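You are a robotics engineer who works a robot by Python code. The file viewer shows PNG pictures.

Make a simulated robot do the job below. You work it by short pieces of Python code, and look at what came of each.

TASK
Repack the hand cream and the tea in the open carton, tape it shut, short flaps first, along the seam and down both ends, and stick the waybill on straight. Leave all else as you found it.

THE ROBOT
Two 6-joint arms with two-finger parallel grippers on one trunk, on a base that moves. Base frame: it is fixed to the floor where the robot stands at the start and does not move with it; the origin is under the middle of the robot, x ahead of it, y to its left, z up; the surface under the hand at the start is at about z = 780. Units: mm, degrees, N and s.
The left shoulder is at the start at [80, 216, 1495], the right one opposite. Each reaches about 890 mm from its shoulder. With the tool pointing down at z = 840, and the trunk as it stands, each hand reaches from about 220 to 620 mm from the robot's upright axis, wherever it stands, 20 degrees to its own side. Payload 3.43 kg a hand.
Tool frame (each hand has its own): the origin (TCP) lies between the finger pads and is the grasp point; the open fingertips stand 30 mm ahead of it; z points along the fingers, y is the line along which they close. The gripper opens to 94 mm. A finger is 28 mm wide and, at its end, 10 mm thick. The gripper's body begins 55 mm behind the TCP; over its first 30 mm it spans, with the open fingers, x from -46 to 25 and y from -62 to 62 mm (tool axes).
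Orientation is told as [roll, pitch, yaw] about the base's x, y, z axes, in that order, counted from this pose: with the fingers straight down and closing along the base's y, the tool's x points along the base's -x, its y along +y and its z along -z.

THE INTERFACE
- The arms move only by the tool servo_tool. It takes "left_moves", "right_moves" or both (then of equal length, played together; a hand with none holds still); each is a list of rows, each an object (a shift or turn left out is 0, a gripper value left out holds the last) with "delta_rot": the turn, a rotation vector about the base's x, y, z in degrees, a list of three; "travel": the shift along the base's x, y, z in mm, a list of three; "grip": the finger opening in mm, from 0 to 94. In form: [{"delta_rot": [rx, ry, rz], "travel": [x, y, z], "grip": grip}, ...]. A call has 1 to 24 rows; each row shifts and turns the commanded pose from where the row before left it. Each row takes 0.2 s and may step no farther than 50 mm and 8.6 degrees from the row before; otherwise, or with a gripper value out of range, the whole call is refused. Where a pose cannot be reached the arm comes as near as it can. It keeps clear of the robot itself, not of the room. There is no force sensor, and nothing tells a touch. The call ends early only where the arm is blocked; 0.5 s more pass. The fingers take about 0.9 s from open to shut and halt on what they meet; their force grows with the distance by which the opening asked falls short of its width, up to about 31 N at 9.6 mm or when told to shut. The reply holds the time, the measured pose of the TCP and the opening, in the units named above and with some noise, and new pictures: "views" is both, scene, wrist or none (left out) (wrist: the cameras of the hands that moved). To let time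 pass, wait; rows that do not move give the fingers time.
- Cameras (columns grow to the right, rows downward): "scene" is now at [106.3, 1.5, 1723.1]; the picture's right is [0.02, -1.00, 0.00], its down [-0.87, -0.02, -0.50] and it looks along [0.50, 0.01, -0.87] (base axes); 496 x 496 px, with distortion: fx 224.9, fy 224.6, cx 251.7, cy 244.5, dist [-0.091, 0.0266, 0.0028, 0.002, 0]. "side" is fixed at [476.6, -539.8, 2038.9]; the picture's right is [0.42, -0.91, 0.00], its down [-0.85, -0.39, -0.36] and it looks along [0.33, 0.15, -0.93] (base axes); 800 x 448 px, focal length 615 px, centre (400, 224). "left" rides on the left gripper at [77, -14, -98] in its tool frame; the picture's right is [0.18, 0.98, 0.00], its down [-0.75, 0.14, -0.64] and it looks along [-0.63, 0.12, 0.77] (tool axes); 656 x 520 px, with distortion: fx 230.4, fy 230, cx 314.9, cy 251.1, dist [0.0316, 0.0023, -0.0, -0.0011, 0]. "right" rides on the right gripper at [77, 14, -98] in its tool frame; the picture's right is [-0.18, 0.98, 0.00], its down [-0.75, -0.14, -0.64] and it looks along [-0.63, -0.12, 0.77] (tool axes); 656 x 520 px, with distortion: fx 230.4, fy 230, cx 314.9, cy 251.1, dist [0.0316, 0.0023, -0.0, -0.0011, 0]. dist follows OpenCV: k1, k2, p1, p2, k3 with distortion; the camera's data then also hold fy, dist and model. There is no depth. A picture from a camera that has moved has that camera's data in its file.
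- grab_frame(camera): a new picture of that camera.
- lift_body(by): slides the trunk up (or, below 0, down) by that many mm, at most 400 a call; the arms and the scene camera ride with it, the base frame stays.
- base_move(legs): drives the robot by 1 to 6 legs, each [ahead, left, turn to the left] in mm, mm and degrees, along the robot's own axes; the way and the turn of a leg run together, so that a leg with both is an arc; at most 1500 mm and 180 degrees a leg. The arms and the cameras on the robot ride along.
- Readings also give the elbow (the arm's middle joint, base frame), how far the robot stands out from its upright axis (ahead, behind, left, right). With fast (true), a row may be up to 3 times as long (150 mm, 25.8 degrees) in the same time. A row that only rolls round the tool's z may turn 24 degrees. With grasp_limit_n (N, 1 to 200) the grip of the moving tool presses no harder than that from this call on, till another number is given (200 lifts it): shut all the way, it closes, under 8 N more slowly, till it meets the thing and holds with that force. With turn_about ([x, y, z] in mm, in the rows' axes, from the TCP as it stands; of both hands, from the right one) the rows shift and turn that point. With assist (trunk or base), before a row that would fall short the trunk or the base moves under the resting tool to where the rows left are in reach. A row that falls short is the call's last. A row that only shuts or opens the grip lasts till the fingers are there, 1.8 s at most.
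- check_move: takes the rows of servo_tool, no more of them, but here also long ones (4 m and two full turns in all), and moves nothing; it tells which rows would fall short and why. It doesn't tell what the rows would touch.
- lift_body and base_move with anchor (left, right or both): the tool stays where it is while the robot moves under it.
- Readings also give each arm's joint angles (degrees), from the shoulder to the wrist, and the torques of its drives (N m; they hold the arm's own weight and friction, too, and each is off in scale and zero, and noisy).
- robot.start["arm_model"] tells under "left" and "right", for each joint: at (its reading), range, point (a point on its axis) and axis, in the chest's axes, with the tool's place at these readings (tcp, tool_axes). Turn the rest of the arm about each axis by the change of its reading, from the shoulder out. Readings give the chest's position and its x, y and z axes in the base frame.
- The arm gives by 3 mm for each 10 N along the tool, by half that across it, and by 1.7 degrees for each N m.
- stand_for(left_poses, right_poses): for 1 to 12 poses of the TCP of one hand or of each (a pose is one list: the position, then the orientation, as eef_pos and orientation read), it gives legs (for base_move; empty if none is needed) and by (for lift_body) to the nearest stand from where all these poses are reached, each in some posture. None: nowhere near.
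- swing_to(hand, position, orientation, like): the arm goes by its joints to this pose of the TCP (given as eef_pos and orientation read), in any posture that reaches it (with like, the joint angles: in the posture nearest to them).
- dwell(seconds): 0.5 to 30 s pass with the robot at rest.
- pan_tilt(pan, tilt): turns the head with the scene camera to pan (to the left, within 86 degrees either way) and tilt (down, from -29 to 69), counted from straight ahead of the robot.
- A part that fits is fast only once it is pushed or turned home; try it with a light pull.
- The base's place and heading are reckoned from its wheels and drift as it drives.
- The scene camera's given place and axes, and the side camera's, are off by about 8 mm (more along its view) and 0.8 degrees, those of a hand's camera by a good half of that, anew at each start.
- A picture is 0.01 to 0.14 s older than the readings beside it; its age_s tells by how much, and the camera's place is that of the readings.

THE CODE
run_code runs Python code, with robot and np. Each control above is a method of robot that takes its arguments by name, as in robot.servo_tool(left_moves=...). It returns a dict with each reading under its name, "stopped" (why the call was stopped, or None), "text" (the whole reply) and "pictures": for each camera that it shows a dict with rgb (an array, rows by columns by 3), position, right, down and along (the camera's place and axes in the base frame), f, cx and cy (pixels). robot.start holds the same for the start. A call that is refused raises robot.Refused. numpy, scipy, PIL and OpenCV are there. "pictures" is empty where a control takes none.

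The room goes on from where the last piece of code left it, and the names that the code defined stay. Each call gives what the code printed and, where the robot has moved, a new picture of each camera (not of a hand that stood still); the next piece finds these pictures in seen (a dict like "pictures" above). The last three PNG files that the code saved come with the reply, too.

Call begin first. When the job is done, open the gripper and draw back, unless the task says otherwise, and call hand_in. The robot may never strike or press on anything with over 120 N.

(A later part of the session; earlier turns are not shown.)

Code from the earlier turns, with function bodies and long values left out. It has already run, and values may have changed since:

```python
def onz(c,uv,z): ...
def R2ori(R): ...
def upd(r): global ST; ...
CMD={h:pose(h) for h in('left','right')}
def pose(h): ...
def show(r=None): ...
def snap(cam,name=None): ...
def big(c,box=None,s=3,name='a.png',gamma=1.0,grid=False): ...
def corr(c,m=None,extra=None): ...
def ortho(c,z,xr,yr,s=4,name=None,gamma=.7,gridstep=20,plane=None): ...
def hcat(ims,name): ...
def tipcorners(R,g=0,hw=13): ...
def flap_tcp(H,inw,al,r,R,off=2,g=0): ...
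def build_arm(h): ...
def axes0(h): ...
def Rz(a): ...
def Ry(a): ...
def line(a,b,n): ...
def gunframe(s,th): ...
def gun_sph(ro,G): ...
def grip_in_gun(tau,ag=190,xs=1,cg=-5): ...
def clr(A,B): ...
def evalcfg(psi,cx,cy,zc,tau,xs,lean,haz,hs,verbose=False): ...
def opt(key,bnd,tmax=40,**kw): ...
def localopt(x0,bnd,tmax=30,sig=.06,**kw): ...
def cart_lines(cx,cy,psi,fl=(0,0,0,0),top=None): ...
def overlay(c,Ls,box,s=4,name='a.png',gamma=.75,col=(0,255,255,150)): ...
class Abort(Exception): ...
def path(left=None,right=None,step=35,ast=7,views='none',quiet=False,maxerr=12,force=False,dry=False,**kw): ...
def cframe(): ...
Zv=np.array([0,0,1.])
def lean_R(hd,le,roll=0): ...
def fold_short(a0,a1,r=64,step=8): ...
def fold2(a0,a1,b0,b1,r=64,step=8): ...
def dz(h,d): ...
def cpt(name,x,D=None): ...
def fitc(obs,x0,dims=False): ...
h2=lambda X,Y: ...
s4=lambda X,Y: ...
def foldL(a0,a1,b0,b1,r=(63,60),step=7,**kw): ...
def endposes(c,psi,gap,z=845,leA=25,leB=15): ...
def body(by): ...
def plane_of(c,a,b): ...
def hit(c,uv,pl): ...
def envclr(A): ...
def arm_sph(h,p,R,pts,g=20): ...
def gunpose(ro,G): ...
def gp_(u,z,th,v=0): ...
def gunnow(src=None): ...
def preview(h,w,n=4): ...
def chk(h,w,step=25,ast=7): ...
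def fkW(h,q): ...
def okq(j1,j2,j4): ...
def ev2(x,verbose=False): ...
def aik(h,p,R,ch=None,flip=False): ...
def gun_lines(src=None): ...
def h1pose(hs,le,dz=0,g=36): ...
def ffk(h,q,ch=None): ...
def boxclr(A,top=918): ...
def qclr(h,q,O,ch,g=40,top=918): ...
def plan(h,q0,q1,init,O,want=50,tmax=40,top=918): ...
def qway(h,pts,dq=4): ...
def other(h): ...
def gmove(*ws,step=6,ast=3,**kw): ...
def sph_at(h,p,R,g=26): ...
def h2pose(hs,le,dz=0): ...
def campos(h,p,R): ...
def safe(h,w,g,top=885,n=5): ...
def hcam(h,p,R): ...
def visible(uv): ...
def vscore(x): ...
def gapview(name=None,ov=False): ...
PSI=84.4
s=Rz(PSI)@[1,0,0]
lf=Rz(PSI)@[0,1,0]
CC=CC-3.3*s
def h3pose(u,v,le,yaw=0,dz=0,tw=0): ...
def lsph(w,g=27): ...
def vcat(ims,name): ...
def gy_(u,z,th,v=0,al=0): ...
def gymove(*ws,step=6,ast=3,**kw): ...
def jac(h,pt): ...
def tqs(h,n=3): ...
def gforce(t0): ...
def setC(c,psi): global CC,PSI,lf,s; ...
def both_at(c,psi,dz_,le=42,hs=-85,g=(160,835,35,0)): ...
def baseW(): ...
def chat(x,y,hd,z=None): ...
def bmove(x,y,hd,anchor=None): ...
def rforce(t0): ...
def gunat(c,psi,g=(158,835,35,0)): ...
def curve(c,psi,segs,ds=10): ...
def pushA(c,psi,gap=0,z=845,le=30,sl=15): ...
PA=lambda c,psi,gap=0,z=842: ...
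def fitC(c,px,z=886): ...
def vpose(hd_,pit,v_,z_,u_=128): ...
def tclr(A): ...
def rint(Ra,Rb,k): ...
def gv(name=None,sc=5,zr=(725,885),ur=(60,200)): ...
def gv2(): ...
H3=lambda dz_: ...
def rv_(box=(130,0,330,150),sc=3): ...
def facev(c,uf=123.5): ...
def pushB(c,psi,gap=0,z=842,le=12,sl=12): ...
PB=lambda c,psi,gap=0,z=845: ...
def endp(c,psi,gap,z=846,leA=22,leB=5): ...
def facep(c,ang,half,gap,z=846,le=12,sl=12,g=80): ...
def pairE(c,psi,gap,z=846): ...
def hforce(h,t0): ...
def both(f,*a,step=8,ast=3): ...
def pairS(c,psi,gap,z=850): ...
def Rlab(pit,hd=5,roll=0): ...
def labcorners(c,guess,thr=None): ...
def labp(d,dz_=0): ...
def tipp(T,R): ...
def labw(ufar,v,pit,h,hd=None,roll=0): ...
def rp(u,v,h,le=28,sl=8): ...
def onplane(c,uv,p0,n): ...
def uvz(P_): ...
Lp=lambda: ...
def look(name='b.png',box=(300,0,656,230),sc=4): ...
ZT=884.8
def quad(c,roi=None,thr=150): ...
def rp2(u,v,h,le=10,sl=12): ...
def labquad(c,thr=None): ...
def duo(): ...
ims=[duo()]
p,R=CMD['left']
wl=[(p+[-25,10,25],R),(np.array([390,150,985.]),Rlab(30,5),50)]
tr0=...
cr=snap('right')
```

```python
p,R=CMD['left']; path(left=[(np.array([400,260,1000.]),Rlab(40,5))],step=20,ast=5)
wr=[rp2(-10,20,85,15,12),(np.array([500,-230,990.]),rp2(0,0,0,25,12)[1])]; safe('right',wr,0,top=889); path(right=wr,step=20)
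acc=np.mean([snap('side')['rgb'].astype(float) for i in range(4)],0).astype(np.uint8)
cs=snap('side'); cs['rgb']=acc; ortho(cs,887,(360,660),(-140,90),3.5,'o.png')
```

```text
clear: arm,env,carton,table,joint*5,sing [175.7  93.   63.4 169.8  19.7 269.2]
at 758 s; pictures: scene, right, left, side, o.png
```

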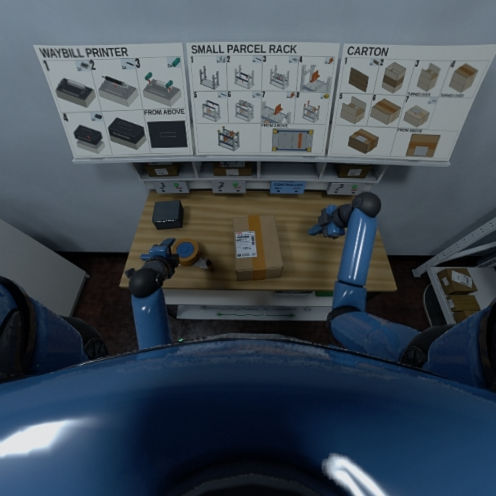

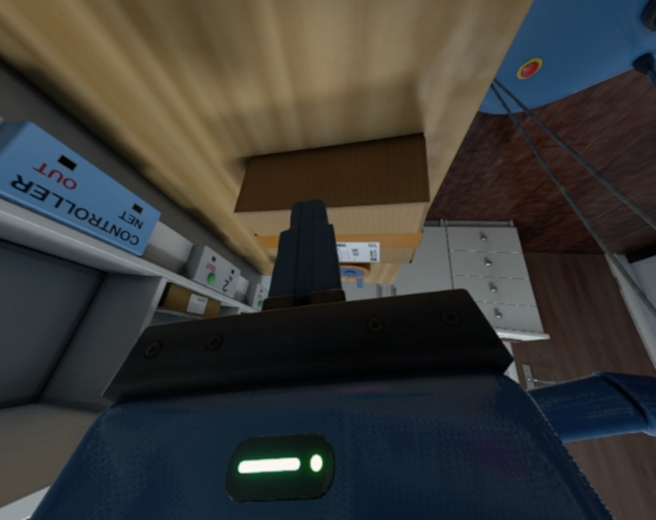

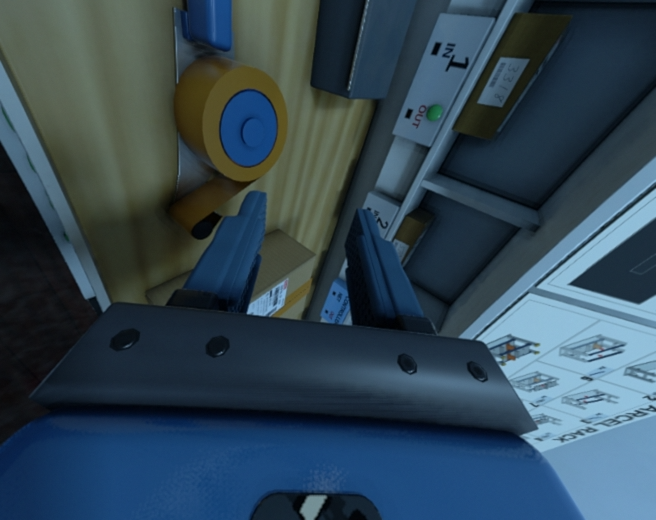

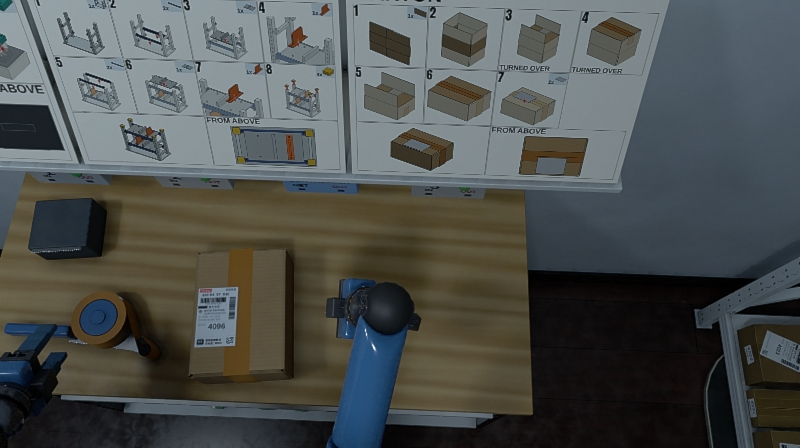

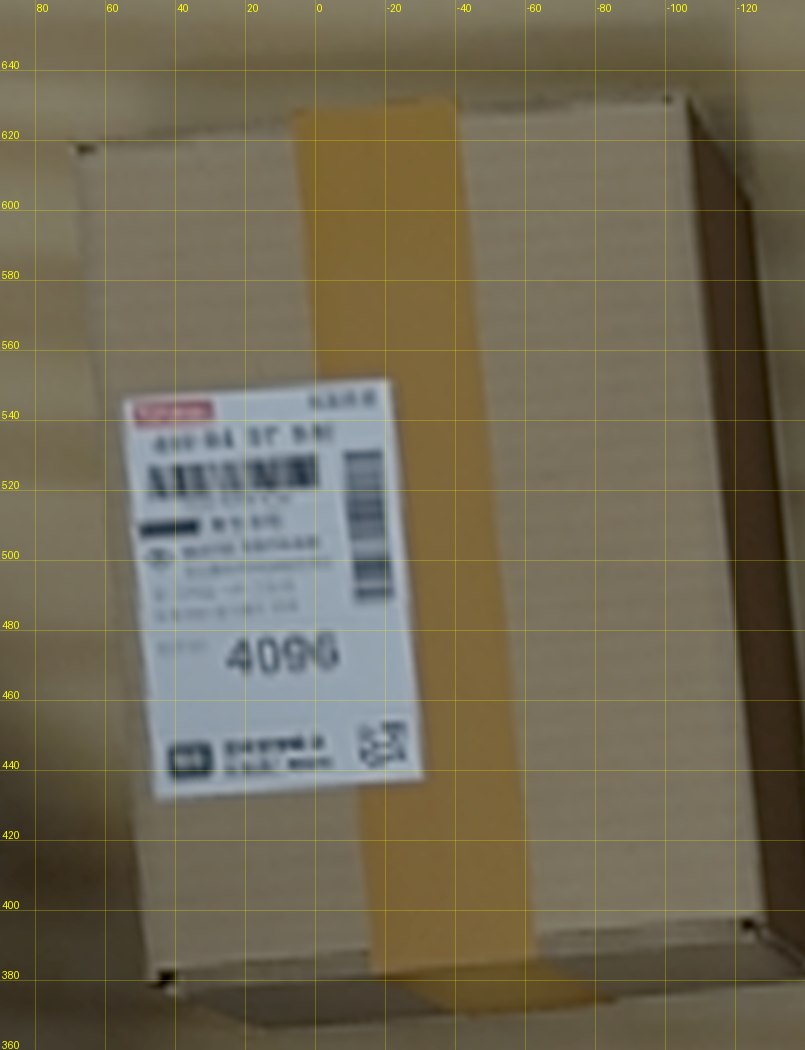

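```python
setC((514,-22.7),5.2)
R_=lambda u,v,h: rp2(u,v-13,h,0.5,20)   # flat edge of the tip across the tape
p,R=R_(0,0,0); print([uvz(p+t) for t in tipcorners(R,0)])
wr=[R_(-100,-40,70),R_(-113,0,12)]; m2=safe('right',wr[:1],0,top=889)
p,R=R_(108,0,0); q,m,pts=aik('right',p,R); print(q.round(),m,envclr(arm_sph('right',p,R,pts,0)[6:]))
path(right=wr,step=18,ast=6); cr=snap('right'); overlay(cr,cart_lines(CC[0],CC[1],PSI,None,ZT)+[(CC+[0,0,ZT]+v_*lf-123*s,CC+[0,0,ZT]+v_*lf+123*s) for v_ in(-24,24)],(0,0,656,330),2,'a.png',.8)
```

```text
[array([ 16.8,  13. , 891.2]), array([ -0.1,  13. , 885. ]), array([ 16.9, -13. , 891. ]), array([ -0. , -13. , 884.8])]
clear: arm,env,carton,table,joint*5,sing [235.1 127.9  65.8 172.3  27.3 287.7]
[-23.  31.   0.  67.  -6. -79. -73.] 32.20425059218043 54.311455067442296
at 761 s; pictures: scene, right, side, a.png
```

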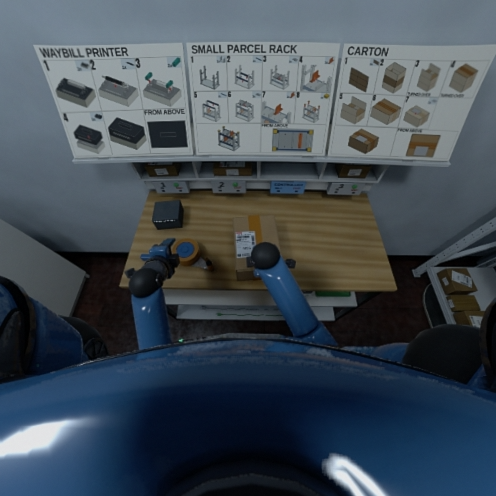

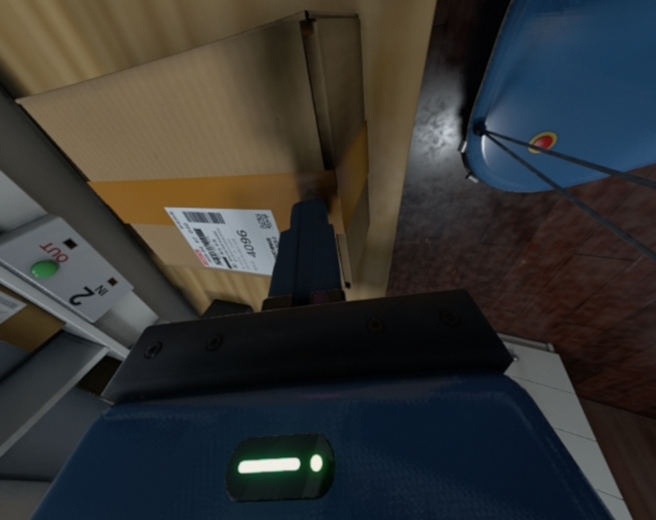

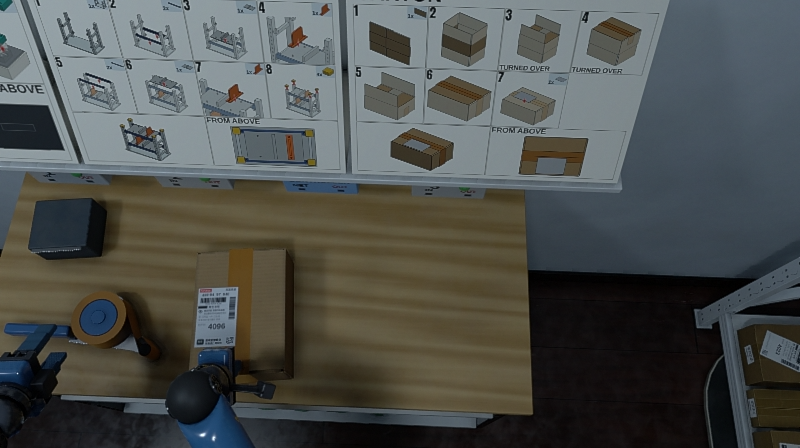

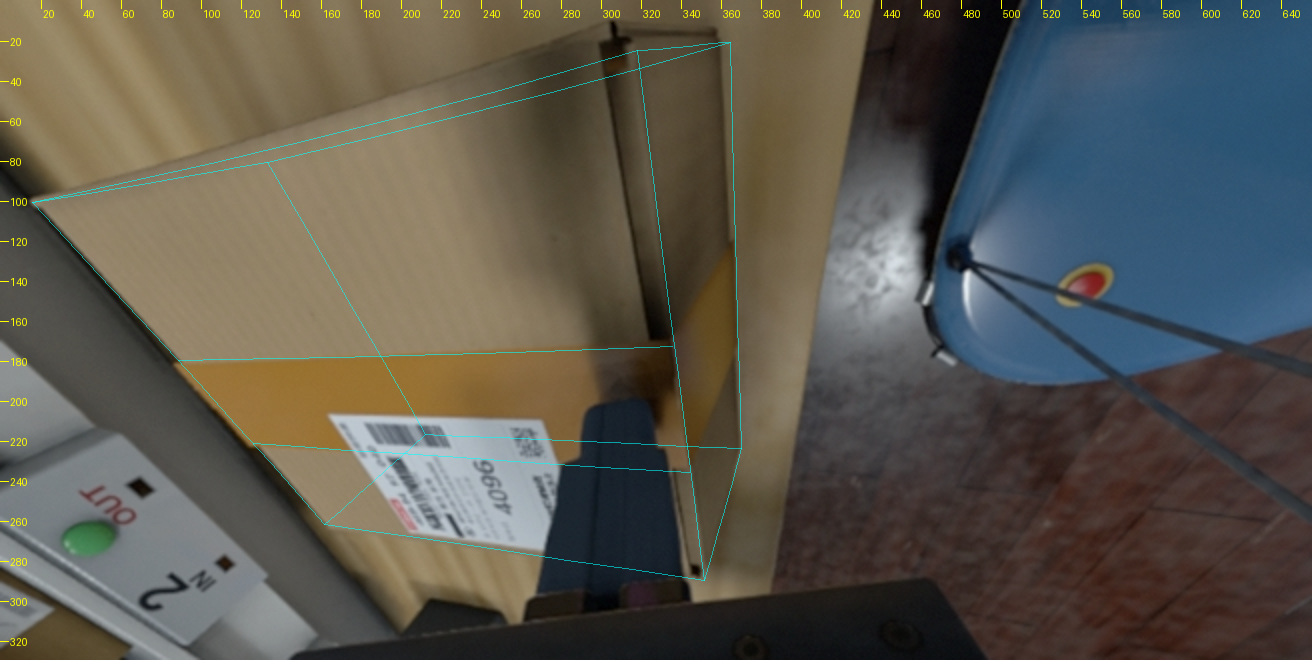

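```python
def rub(v_,ua,ub,h_=-5):
    path(right=[R_(ua,v_,8)],step=14,quiet=True); t_=tqs('right',2)
    path(right=[R_(ua,v_,h_)],step=3,quiet=True); Fa=hforce('right',t_)
    path(right=[R_(ub,v_,h_)],step=7,quiet=True)
    Fb=tqs('right',2); path(right=[R_(ub,v_,8)],step=4,quiet=True); print(v_,Fa,-hforce('right',Fb))
rub(12,-111,-88); rub(-12,-111,110); rub(12,56,110)
path(right=[R_(60,0,50)],step=15,quiet=True)
cr=snap('right'); overlay(cr,cart_lines(CC[0],CC[1],PSI,None,ZT)+[(CC+[0,0,ZT]+v_*lf-123*s,CC+[0,0,ZT]+v_*lf+123*s) for v_ in(-24,24)],(0,0,656,330),2,'a.png',.8)
```

```text
12 [-0.4 -0.7  5.4] [-5.1 -0.6  7.3]
right err [-36.   -2.6   2.7] 5.5
clock: 774.3
left_eef_pos: [393.0, 95.2, 1000.2]
left_orientation: [50.3, -0.1, -62.3]
left_opening: 50.5
left_joint angles: [13.3, -23.7, 0.0, 137.0, 7.2, -63.6, -98.5]
left_joint torques: [0.59, 2.56, -1.08, 8.32, 0.05, 0.73, 0.07]
left_elbow: [5.3, -157.2, 1041.0]
right_eef_pos: [630.0, -122.7, 913.9]
right_orientation: [-14.6, -0.6, 119.1]
right_opening: 0.4
right_joint angles: [-23.8, 19.5, 0.0, 87.0, -3.8, -92.4, -73.0]
right_joint torques: [1.19, 14.1, 0.66, 6.48, -0.5, 0.77, -0.14]
right_elbow: [369.5, -379.1, 1057.2]
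right joints allow a turn about the tool's z of: [240.0, -100.0]
trunk travel left (down, up): [-718.0, 122.0]
robot x, y, heading: [106.3, -323.6, 22.9]
stands out: [596.0, 366.0, 376.0, 376.0]
chest position: [105.9, -322.8, 1387.3]
chest axes: [[0.9223, 0.3865, 0.0007], [-0.3865, 0.9223, 0.0], [-0.0007, -0.0003, 1.0]]
head pan, tilt: [1.0, 60.0]
stopped in row 24 (right hand): the arm was blocked; the commanded pose is now the measured one
Traceback (most recent call last):
  File "code179", line 6, in <module>
    rub(12,-111,-88); rub(-12,-111,110); rub(12,56,110)
                      ~~~^^^^^^^^^^^^^^
  File "code179", line 4, in rub
    path(right=[R_(ub,v_,h_)],step=7,quiet=True)
    ~~~~^^^^^^^^^^^^^^^^^^^^^^^^^^^^^^^^^^^^^^^^
  File "code31", line 43, in path
    print(r['text']); raise Abort('fell short or stopped')
                      ^^^^^^^^^^^^^^^^^^^^^^^^^^^^^^^^^^^^
Abort: fell short or stopped
at 774 s; pictures: scene, right, side
```

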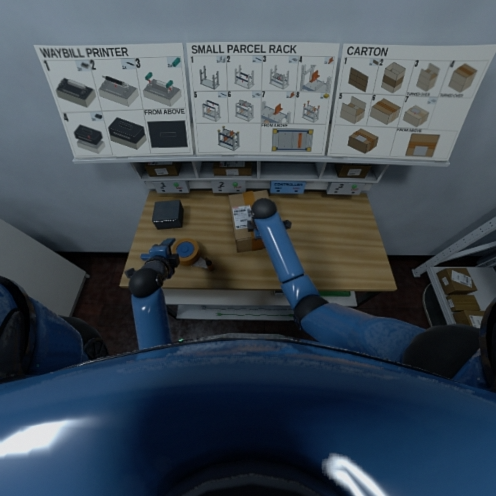

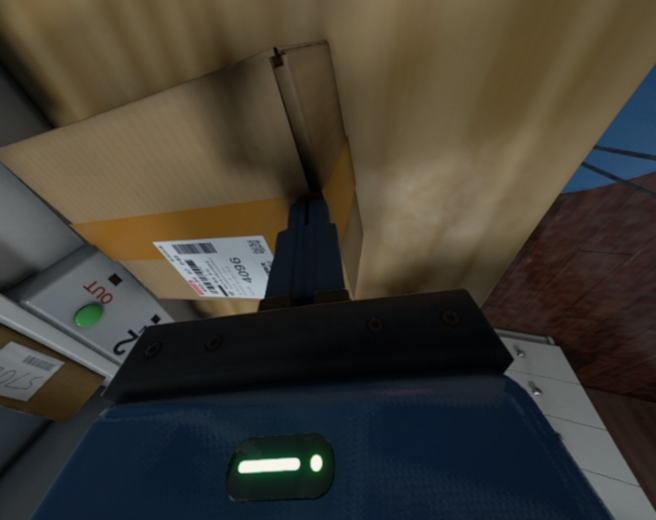

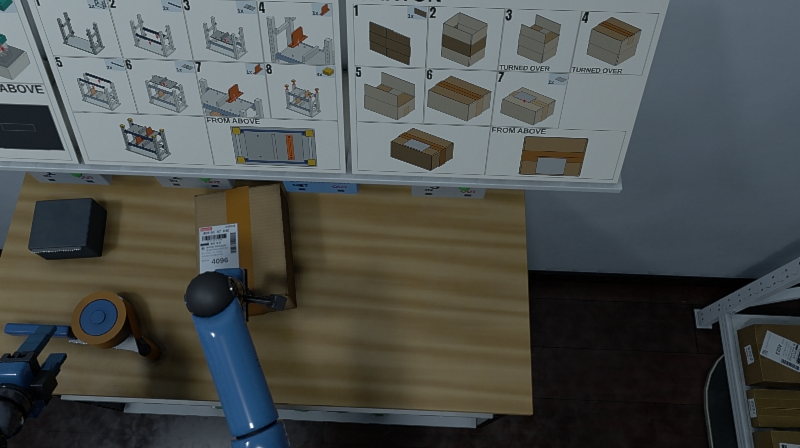

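```python
p,R=pose('right'); print(p,R2ori(R)); CMD['right']=(p,R)
path(right=[(p+[-8,0,4],R),(p+[-25,-5,45],R)],step=8,quiet=True)
cr=snap('right'); big(cr,None,2,'r.png',.8,True)
path(right=[(np.array([520,-200,990.]),rp2(0,0,0,25,12)[1])],step=20)
acc=np.mean([snap('side')['rgb'].astype(float) for i in range(4)],0).astype(np.uint8)
cs=snap('side'); cs['rgb']=acc; ortho(cs,887,(490,800),(-130,130),3.5,'o.png')
big(snap('left'),None,2,'l.png',.8)
```

```text
[531.8 -32.7 913.9] [-14.6  -0.6  96.2]
at 779 s; pictures: scene, right, side, r.png, o.png, l.png
```

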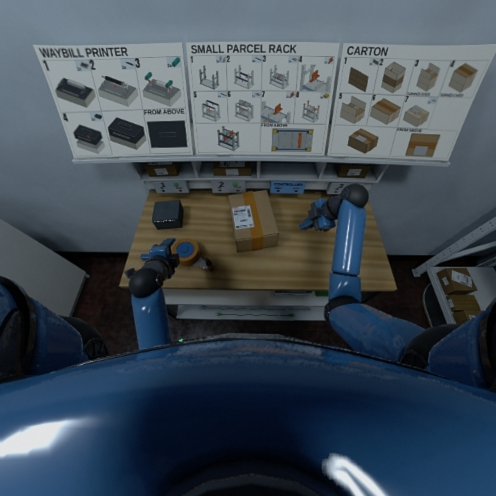

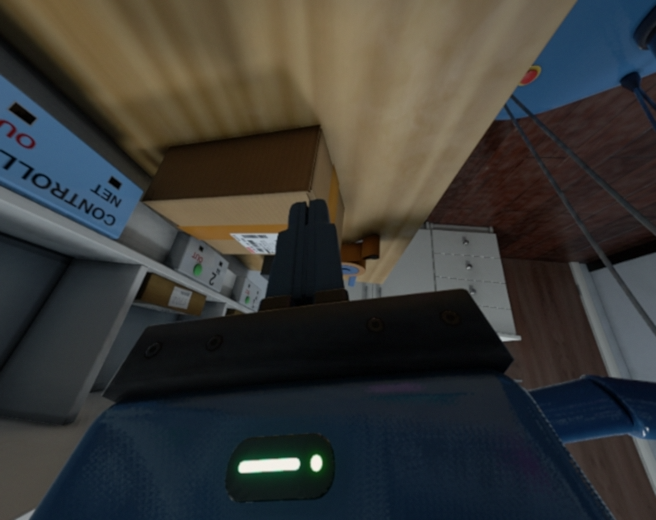

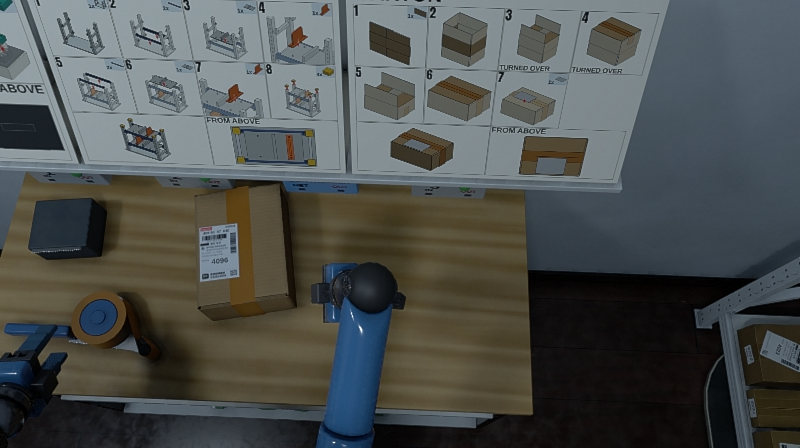

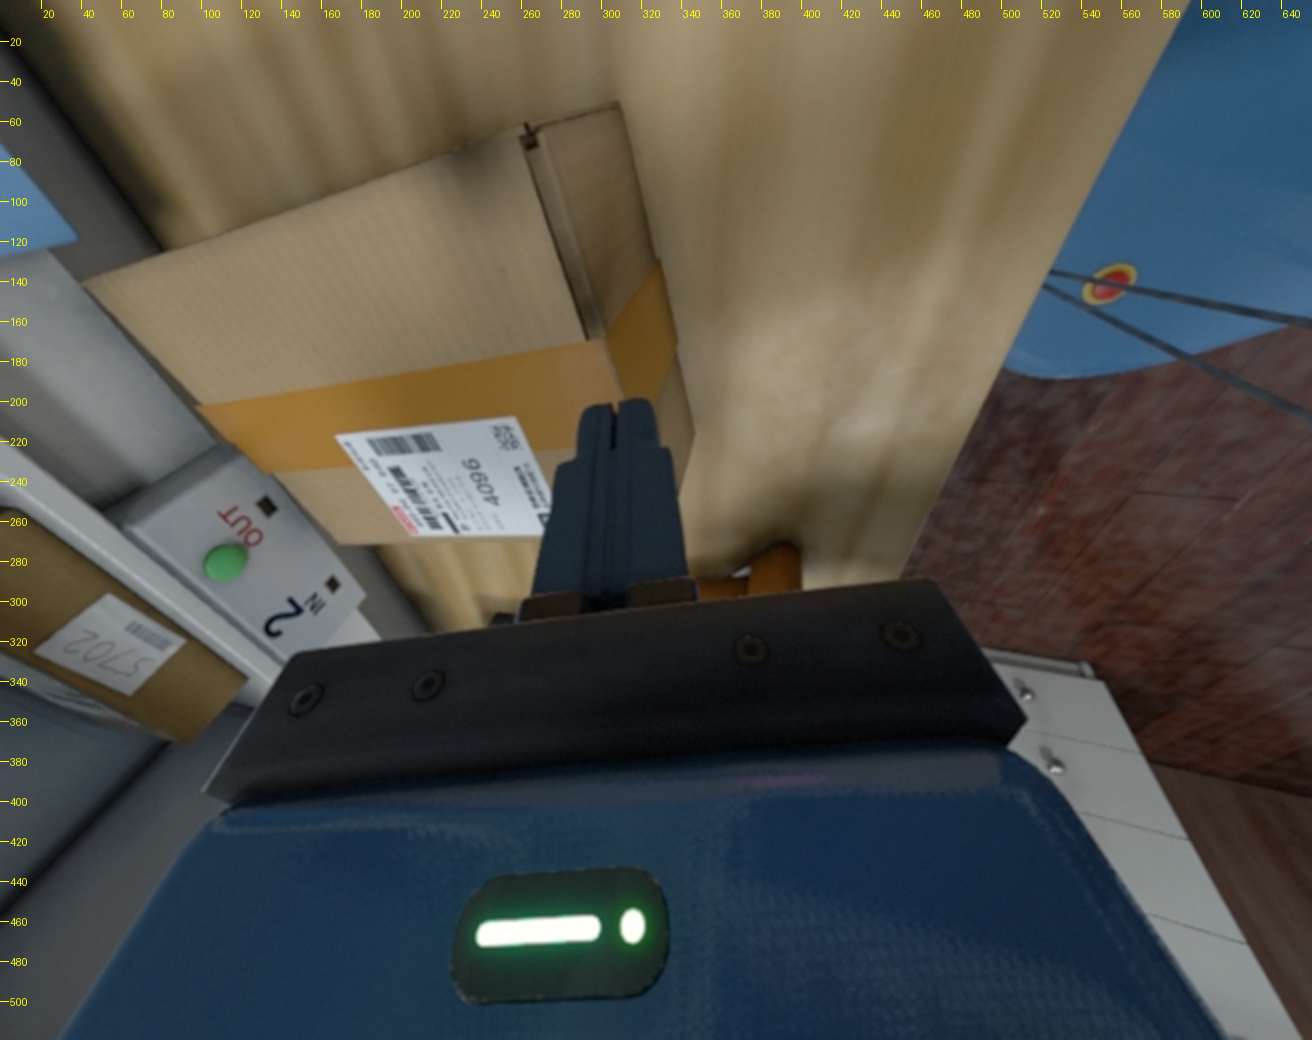

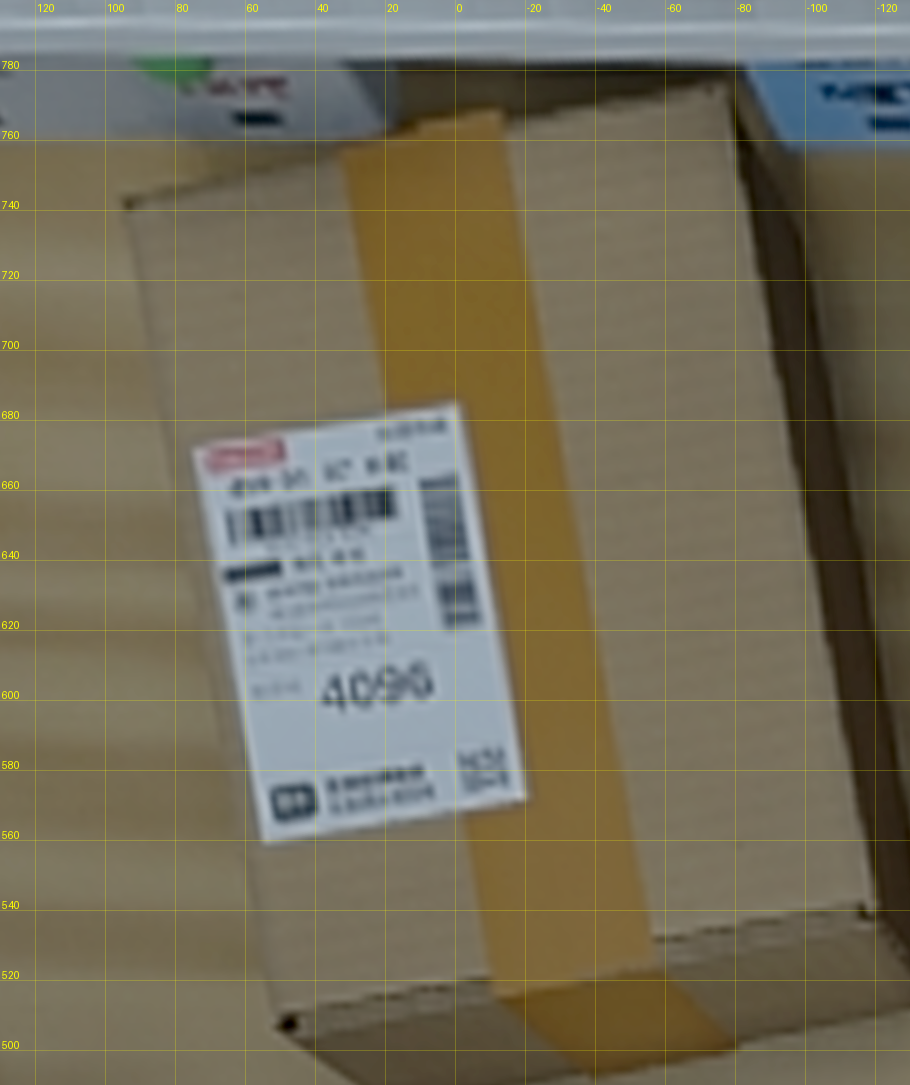

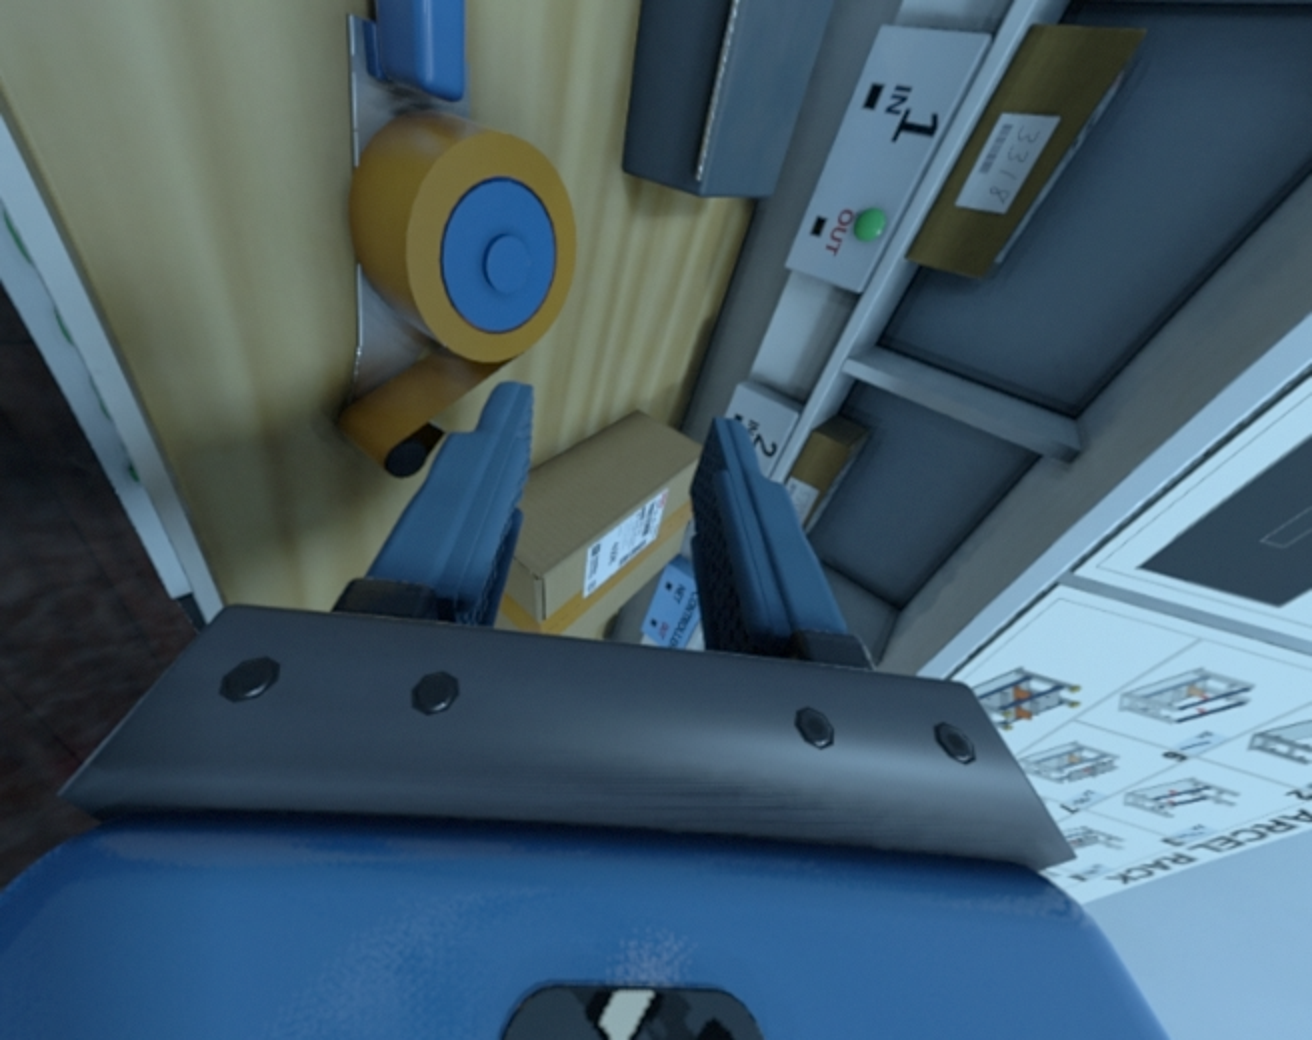

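```python
setC((649,-6),10.3)
def pairN(c,psi,gap,z=850): 
    c=np.r_[c[:2],0]-62*(Rz(psi)@[1,0,0]); return pairS(c,psi,gap,z)
l,r_=pairN(CC,PSI,30,935)
wl=[(np.array([470,210,1000.]),rint(CMD['left'][1],l[1],.5),80),l]; wr=[(r_[0]+[-10,-20,20],r_[1],80),r_]
m1=safe('left',wl,80,top=889); m2=safe('right',wr,80,top=889)
if min(m1.min(),m2.min())>10:
    path(left=wl,right=wr,step=22,ast=7)
    a=overlay(snap('left'),cart_lines(CC[0],CC[1],PSI,None,885),(60,60,600,330),1.7,None); b=overlay(snap('right'),cart_lines(CC[0],CC[1],PSI,None,885),(60,60,600,330),1.7,None); hcat([a,b],'b.png'); show()
```

```text
clear: arm,env,carton,table,joint*5,sing [255.1  84.3  49.3 137.2  57.7 178.6]
clear: arm,env,carton,table,joint*5,sing [320.4  40.3  49.3 137.2  35.4 252.2]
left [554.6 112.8 962.7] [ 18.7  -7.6 -82.4] open 80.3 q [ -9.5  16.4   0.   99.7   1.4 -96.1 -71. ] dev [-0.4 -0.4 -0.6]
right [ 603.5 -149.6  963.5] [-18.8  -7.7 102.7] open 80.1 q [ -4.7  25.    0.   86.5   9.9 -93.7 -94.7] dev [0.6 1.  0.2]
chest [ -29.3  -12.9 1387.4] t 782.0 stopped None
at 782 s; pictures: scene, right, left, side, b.png
```

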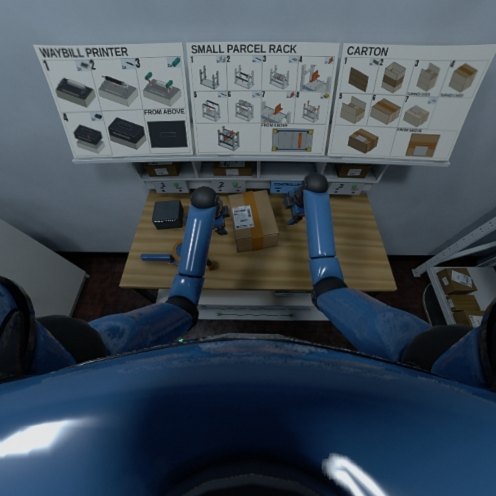

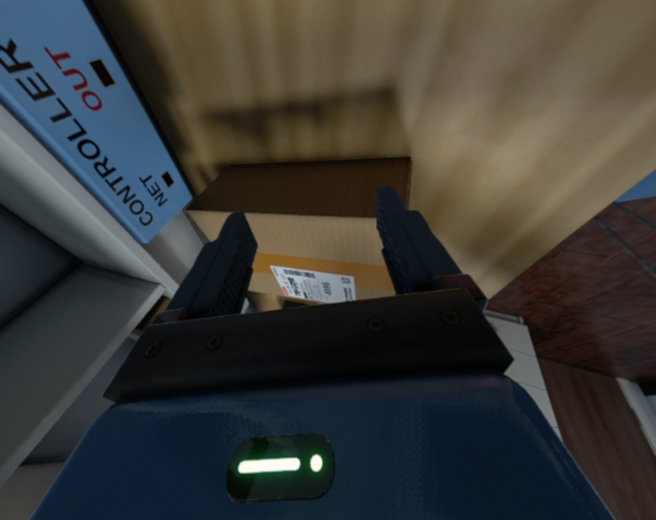

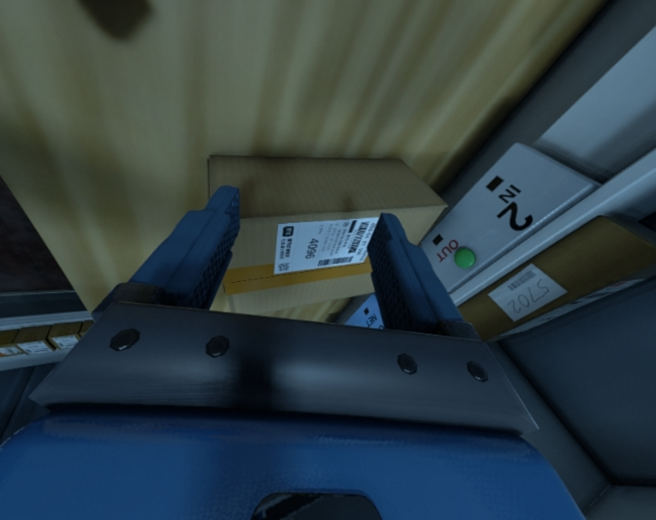

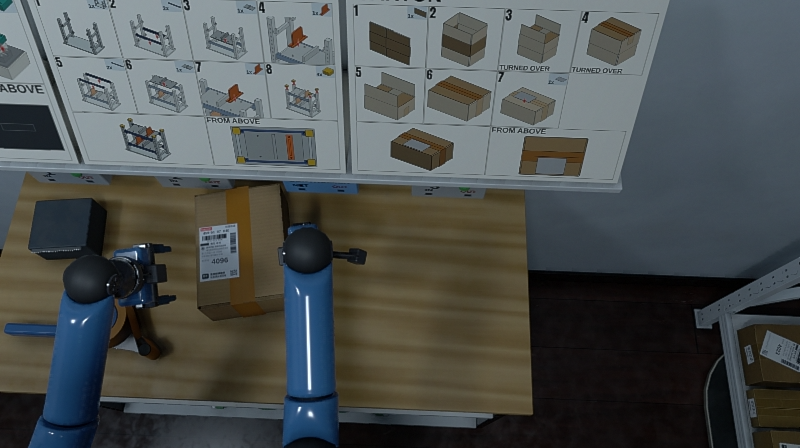

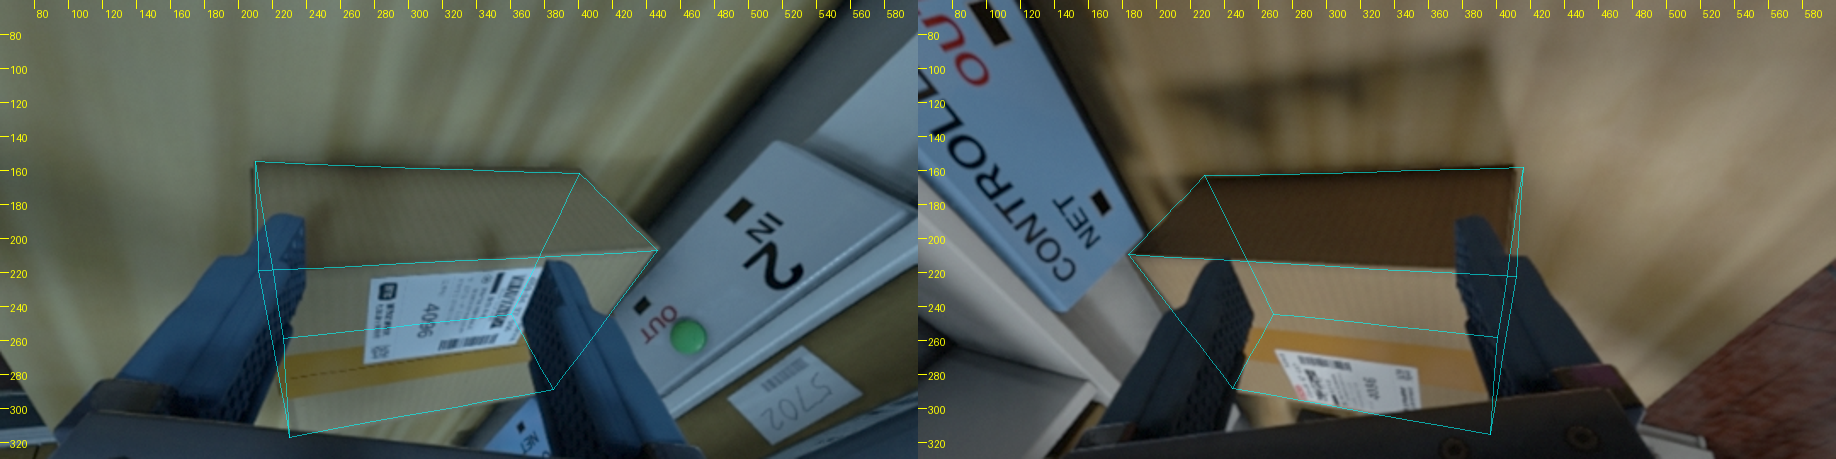

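```python
def pairN(c,psi,gap,z=850): 
    c=np.r_[c[:2],0]-52*(Rz(psi)@[1,0,0]); return pairS(c,psi,gap,z)
both(pairN,CC,PSI,14,915,step=12); both(pairN,CC,PSI,10,850,step=12)
tl,tr=tqs('left'),tqs('right')
for g_ in(3,0,-2,-3.5,-5,-6.5):
    both(pairN,CC,PSI,g_,850,step=2); Fl,Fr=hforce('left',tl),hforce('right',tr); print(g_,Fl,Fr)
    if Fl@lf+(-Fr@lf)>22: break
c1=CC-50*s; both(pairN,c1,PSI,g_,850,step=5); setC(c1,PSI)
cs=snap('side'); overlay(cs,cart_lines(CC[0]-7,CC[1]-6,PSI,None,885),(100,160,400,370),3.5)
a=overlay(snap('left'),cart_lines(CC[0],CC[1],PSI,None,885),(60,60,600,330),1.7,None); b=overlay(snap('right'),cart_lines(CC[0],CC[1],PSI,None,885),(60,60,600,330),1.7,None); hcat([a,b],'b.png')
```

```text
3 [-1.1  1.6  0.2] [-0.2 -1.6 -0.4]
0 [-1.9  6.1  0.1] [ 1.3 -6.9  0.2]
-2 [-1.6  8.8 -0.9] [  1.7 -10.8  -0.1]
-3.5 [-2.9 13.  -1. ] [  2.1 -14.3   0. ]
at 790 s; pictures: scene, right, left, side, a.png, b.png
```

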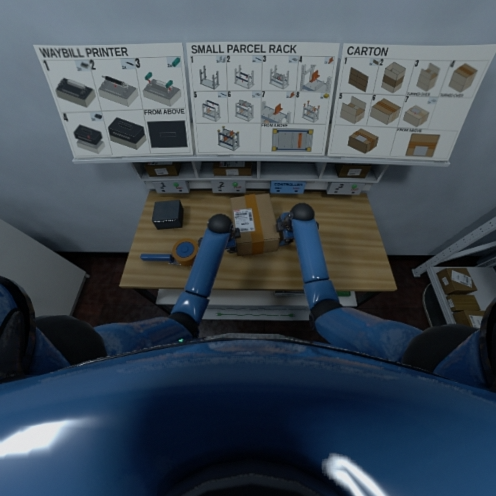

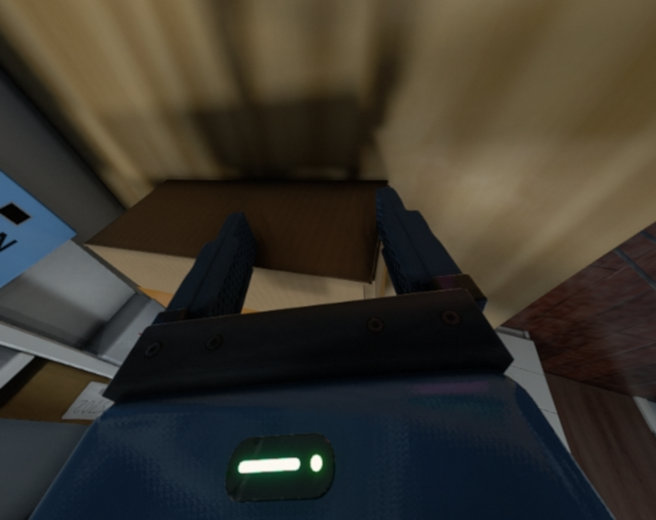

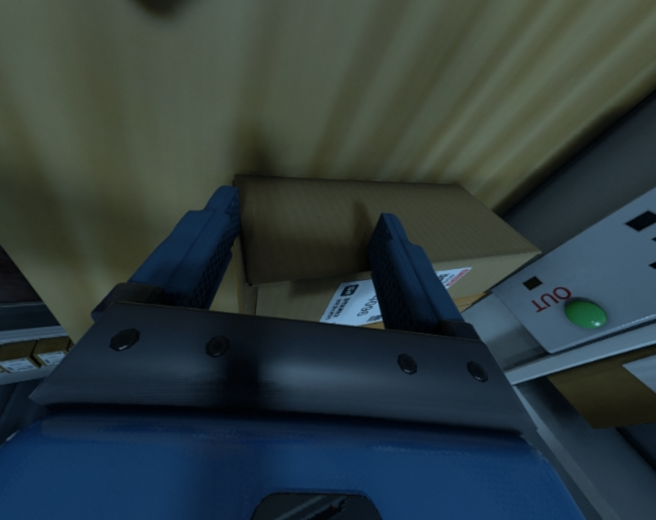

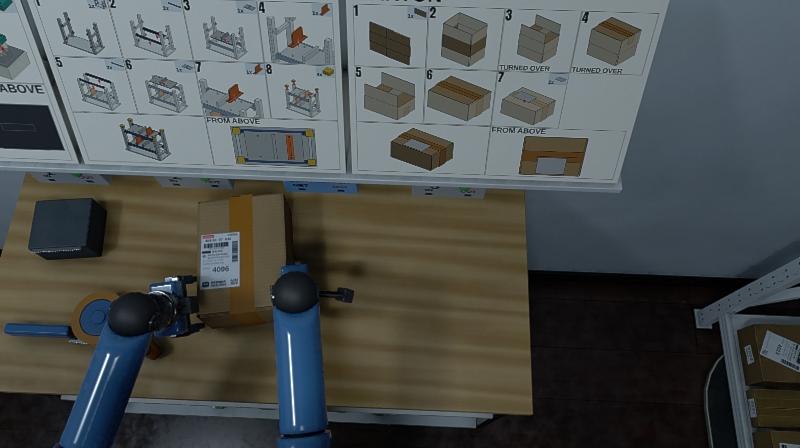

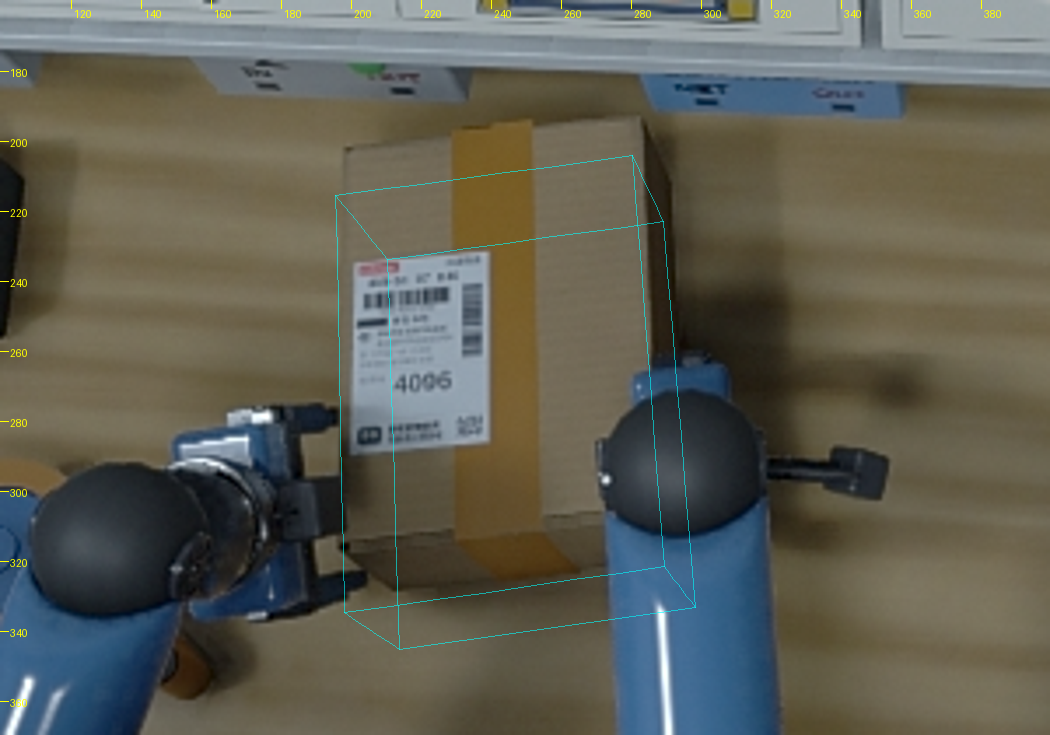

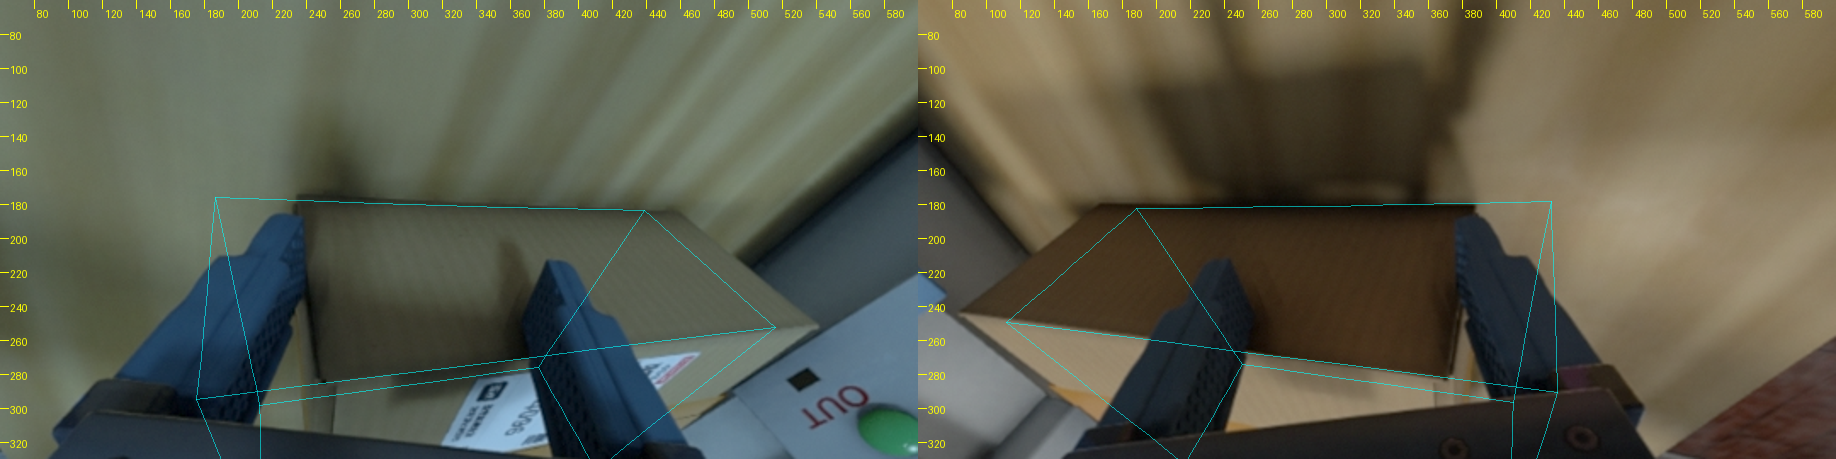

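```python
both(pairN,CC,PSI,18,850,step=5)
cs=snap('side'); A_=np.array([onz(corr(cs),uv,886)[:2] for uv in((198,201.3),(283,193.3),(197,316))]); d=A_[0]-A_[2]; psi_=np.degrees(np.arctan2(d[1],d[0])); c_=(A_[1]+A_[2])/2
print(c_,psi_,np.linalg.norm(d)); setC(c_+[7,6],psi_)
def pairN(c,psi,gap,z=850): 
    c=np.r_[c[:2],0]-35*(Rz(psi)@[1,0,0]); return pairS(c,psi,gap,z)
both(pairN,CC,PSI,16,850,step=8)
tl,tr=tqs('left'),tqs('right')
for g_ in(6,2,-1,-3,-4.5,-6):
    both(pairN,CC,PSI,g_,850,step=2); Fl,Fr=hforce('left',tl),hforce('right',tr); print(g_,Fl,Fr)
    if Fl@lf+(-Fr@lf)>26: break
ims=[big(snap('right'),(60,120,560,320),1.6,None,.7,True)]
for k in(1,2):
    both(pairN,CC-10*k*s,PSI,g_,850,step=3); print(hforce('left',tl),hforce('right',tr)); ims.append(big(snap('right'),(60,120,560,320),1.6,None,.7,True))
vcat(ims,'b.png')
```

```text
[622.3 -19. ] 8.69736925944367 241.61131036510025
6 [-0.7  0.2  0.6] [0.1 0.1 0. ]
2 [-0.8  1.7  0.3] [-0.1 -0.4  0.2]
-1 [-0.6  6.7 -0.9] [ 1.8 -8.7 -0.3]
-3 [-1.  10.7 -1.2] [  1.8 -13.    1.1]
-4.5 [-1.5 15.1 -1.5] [  1.9 -16.4  -0. ]
[-2.4 14.7  0.2] [  2.1 -17.6   2. ]
[-1.9 15.  -0. ] [  3.1 -17.1   0.9]
at 799 s; pictures: scene, right, left, side, b.png
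```

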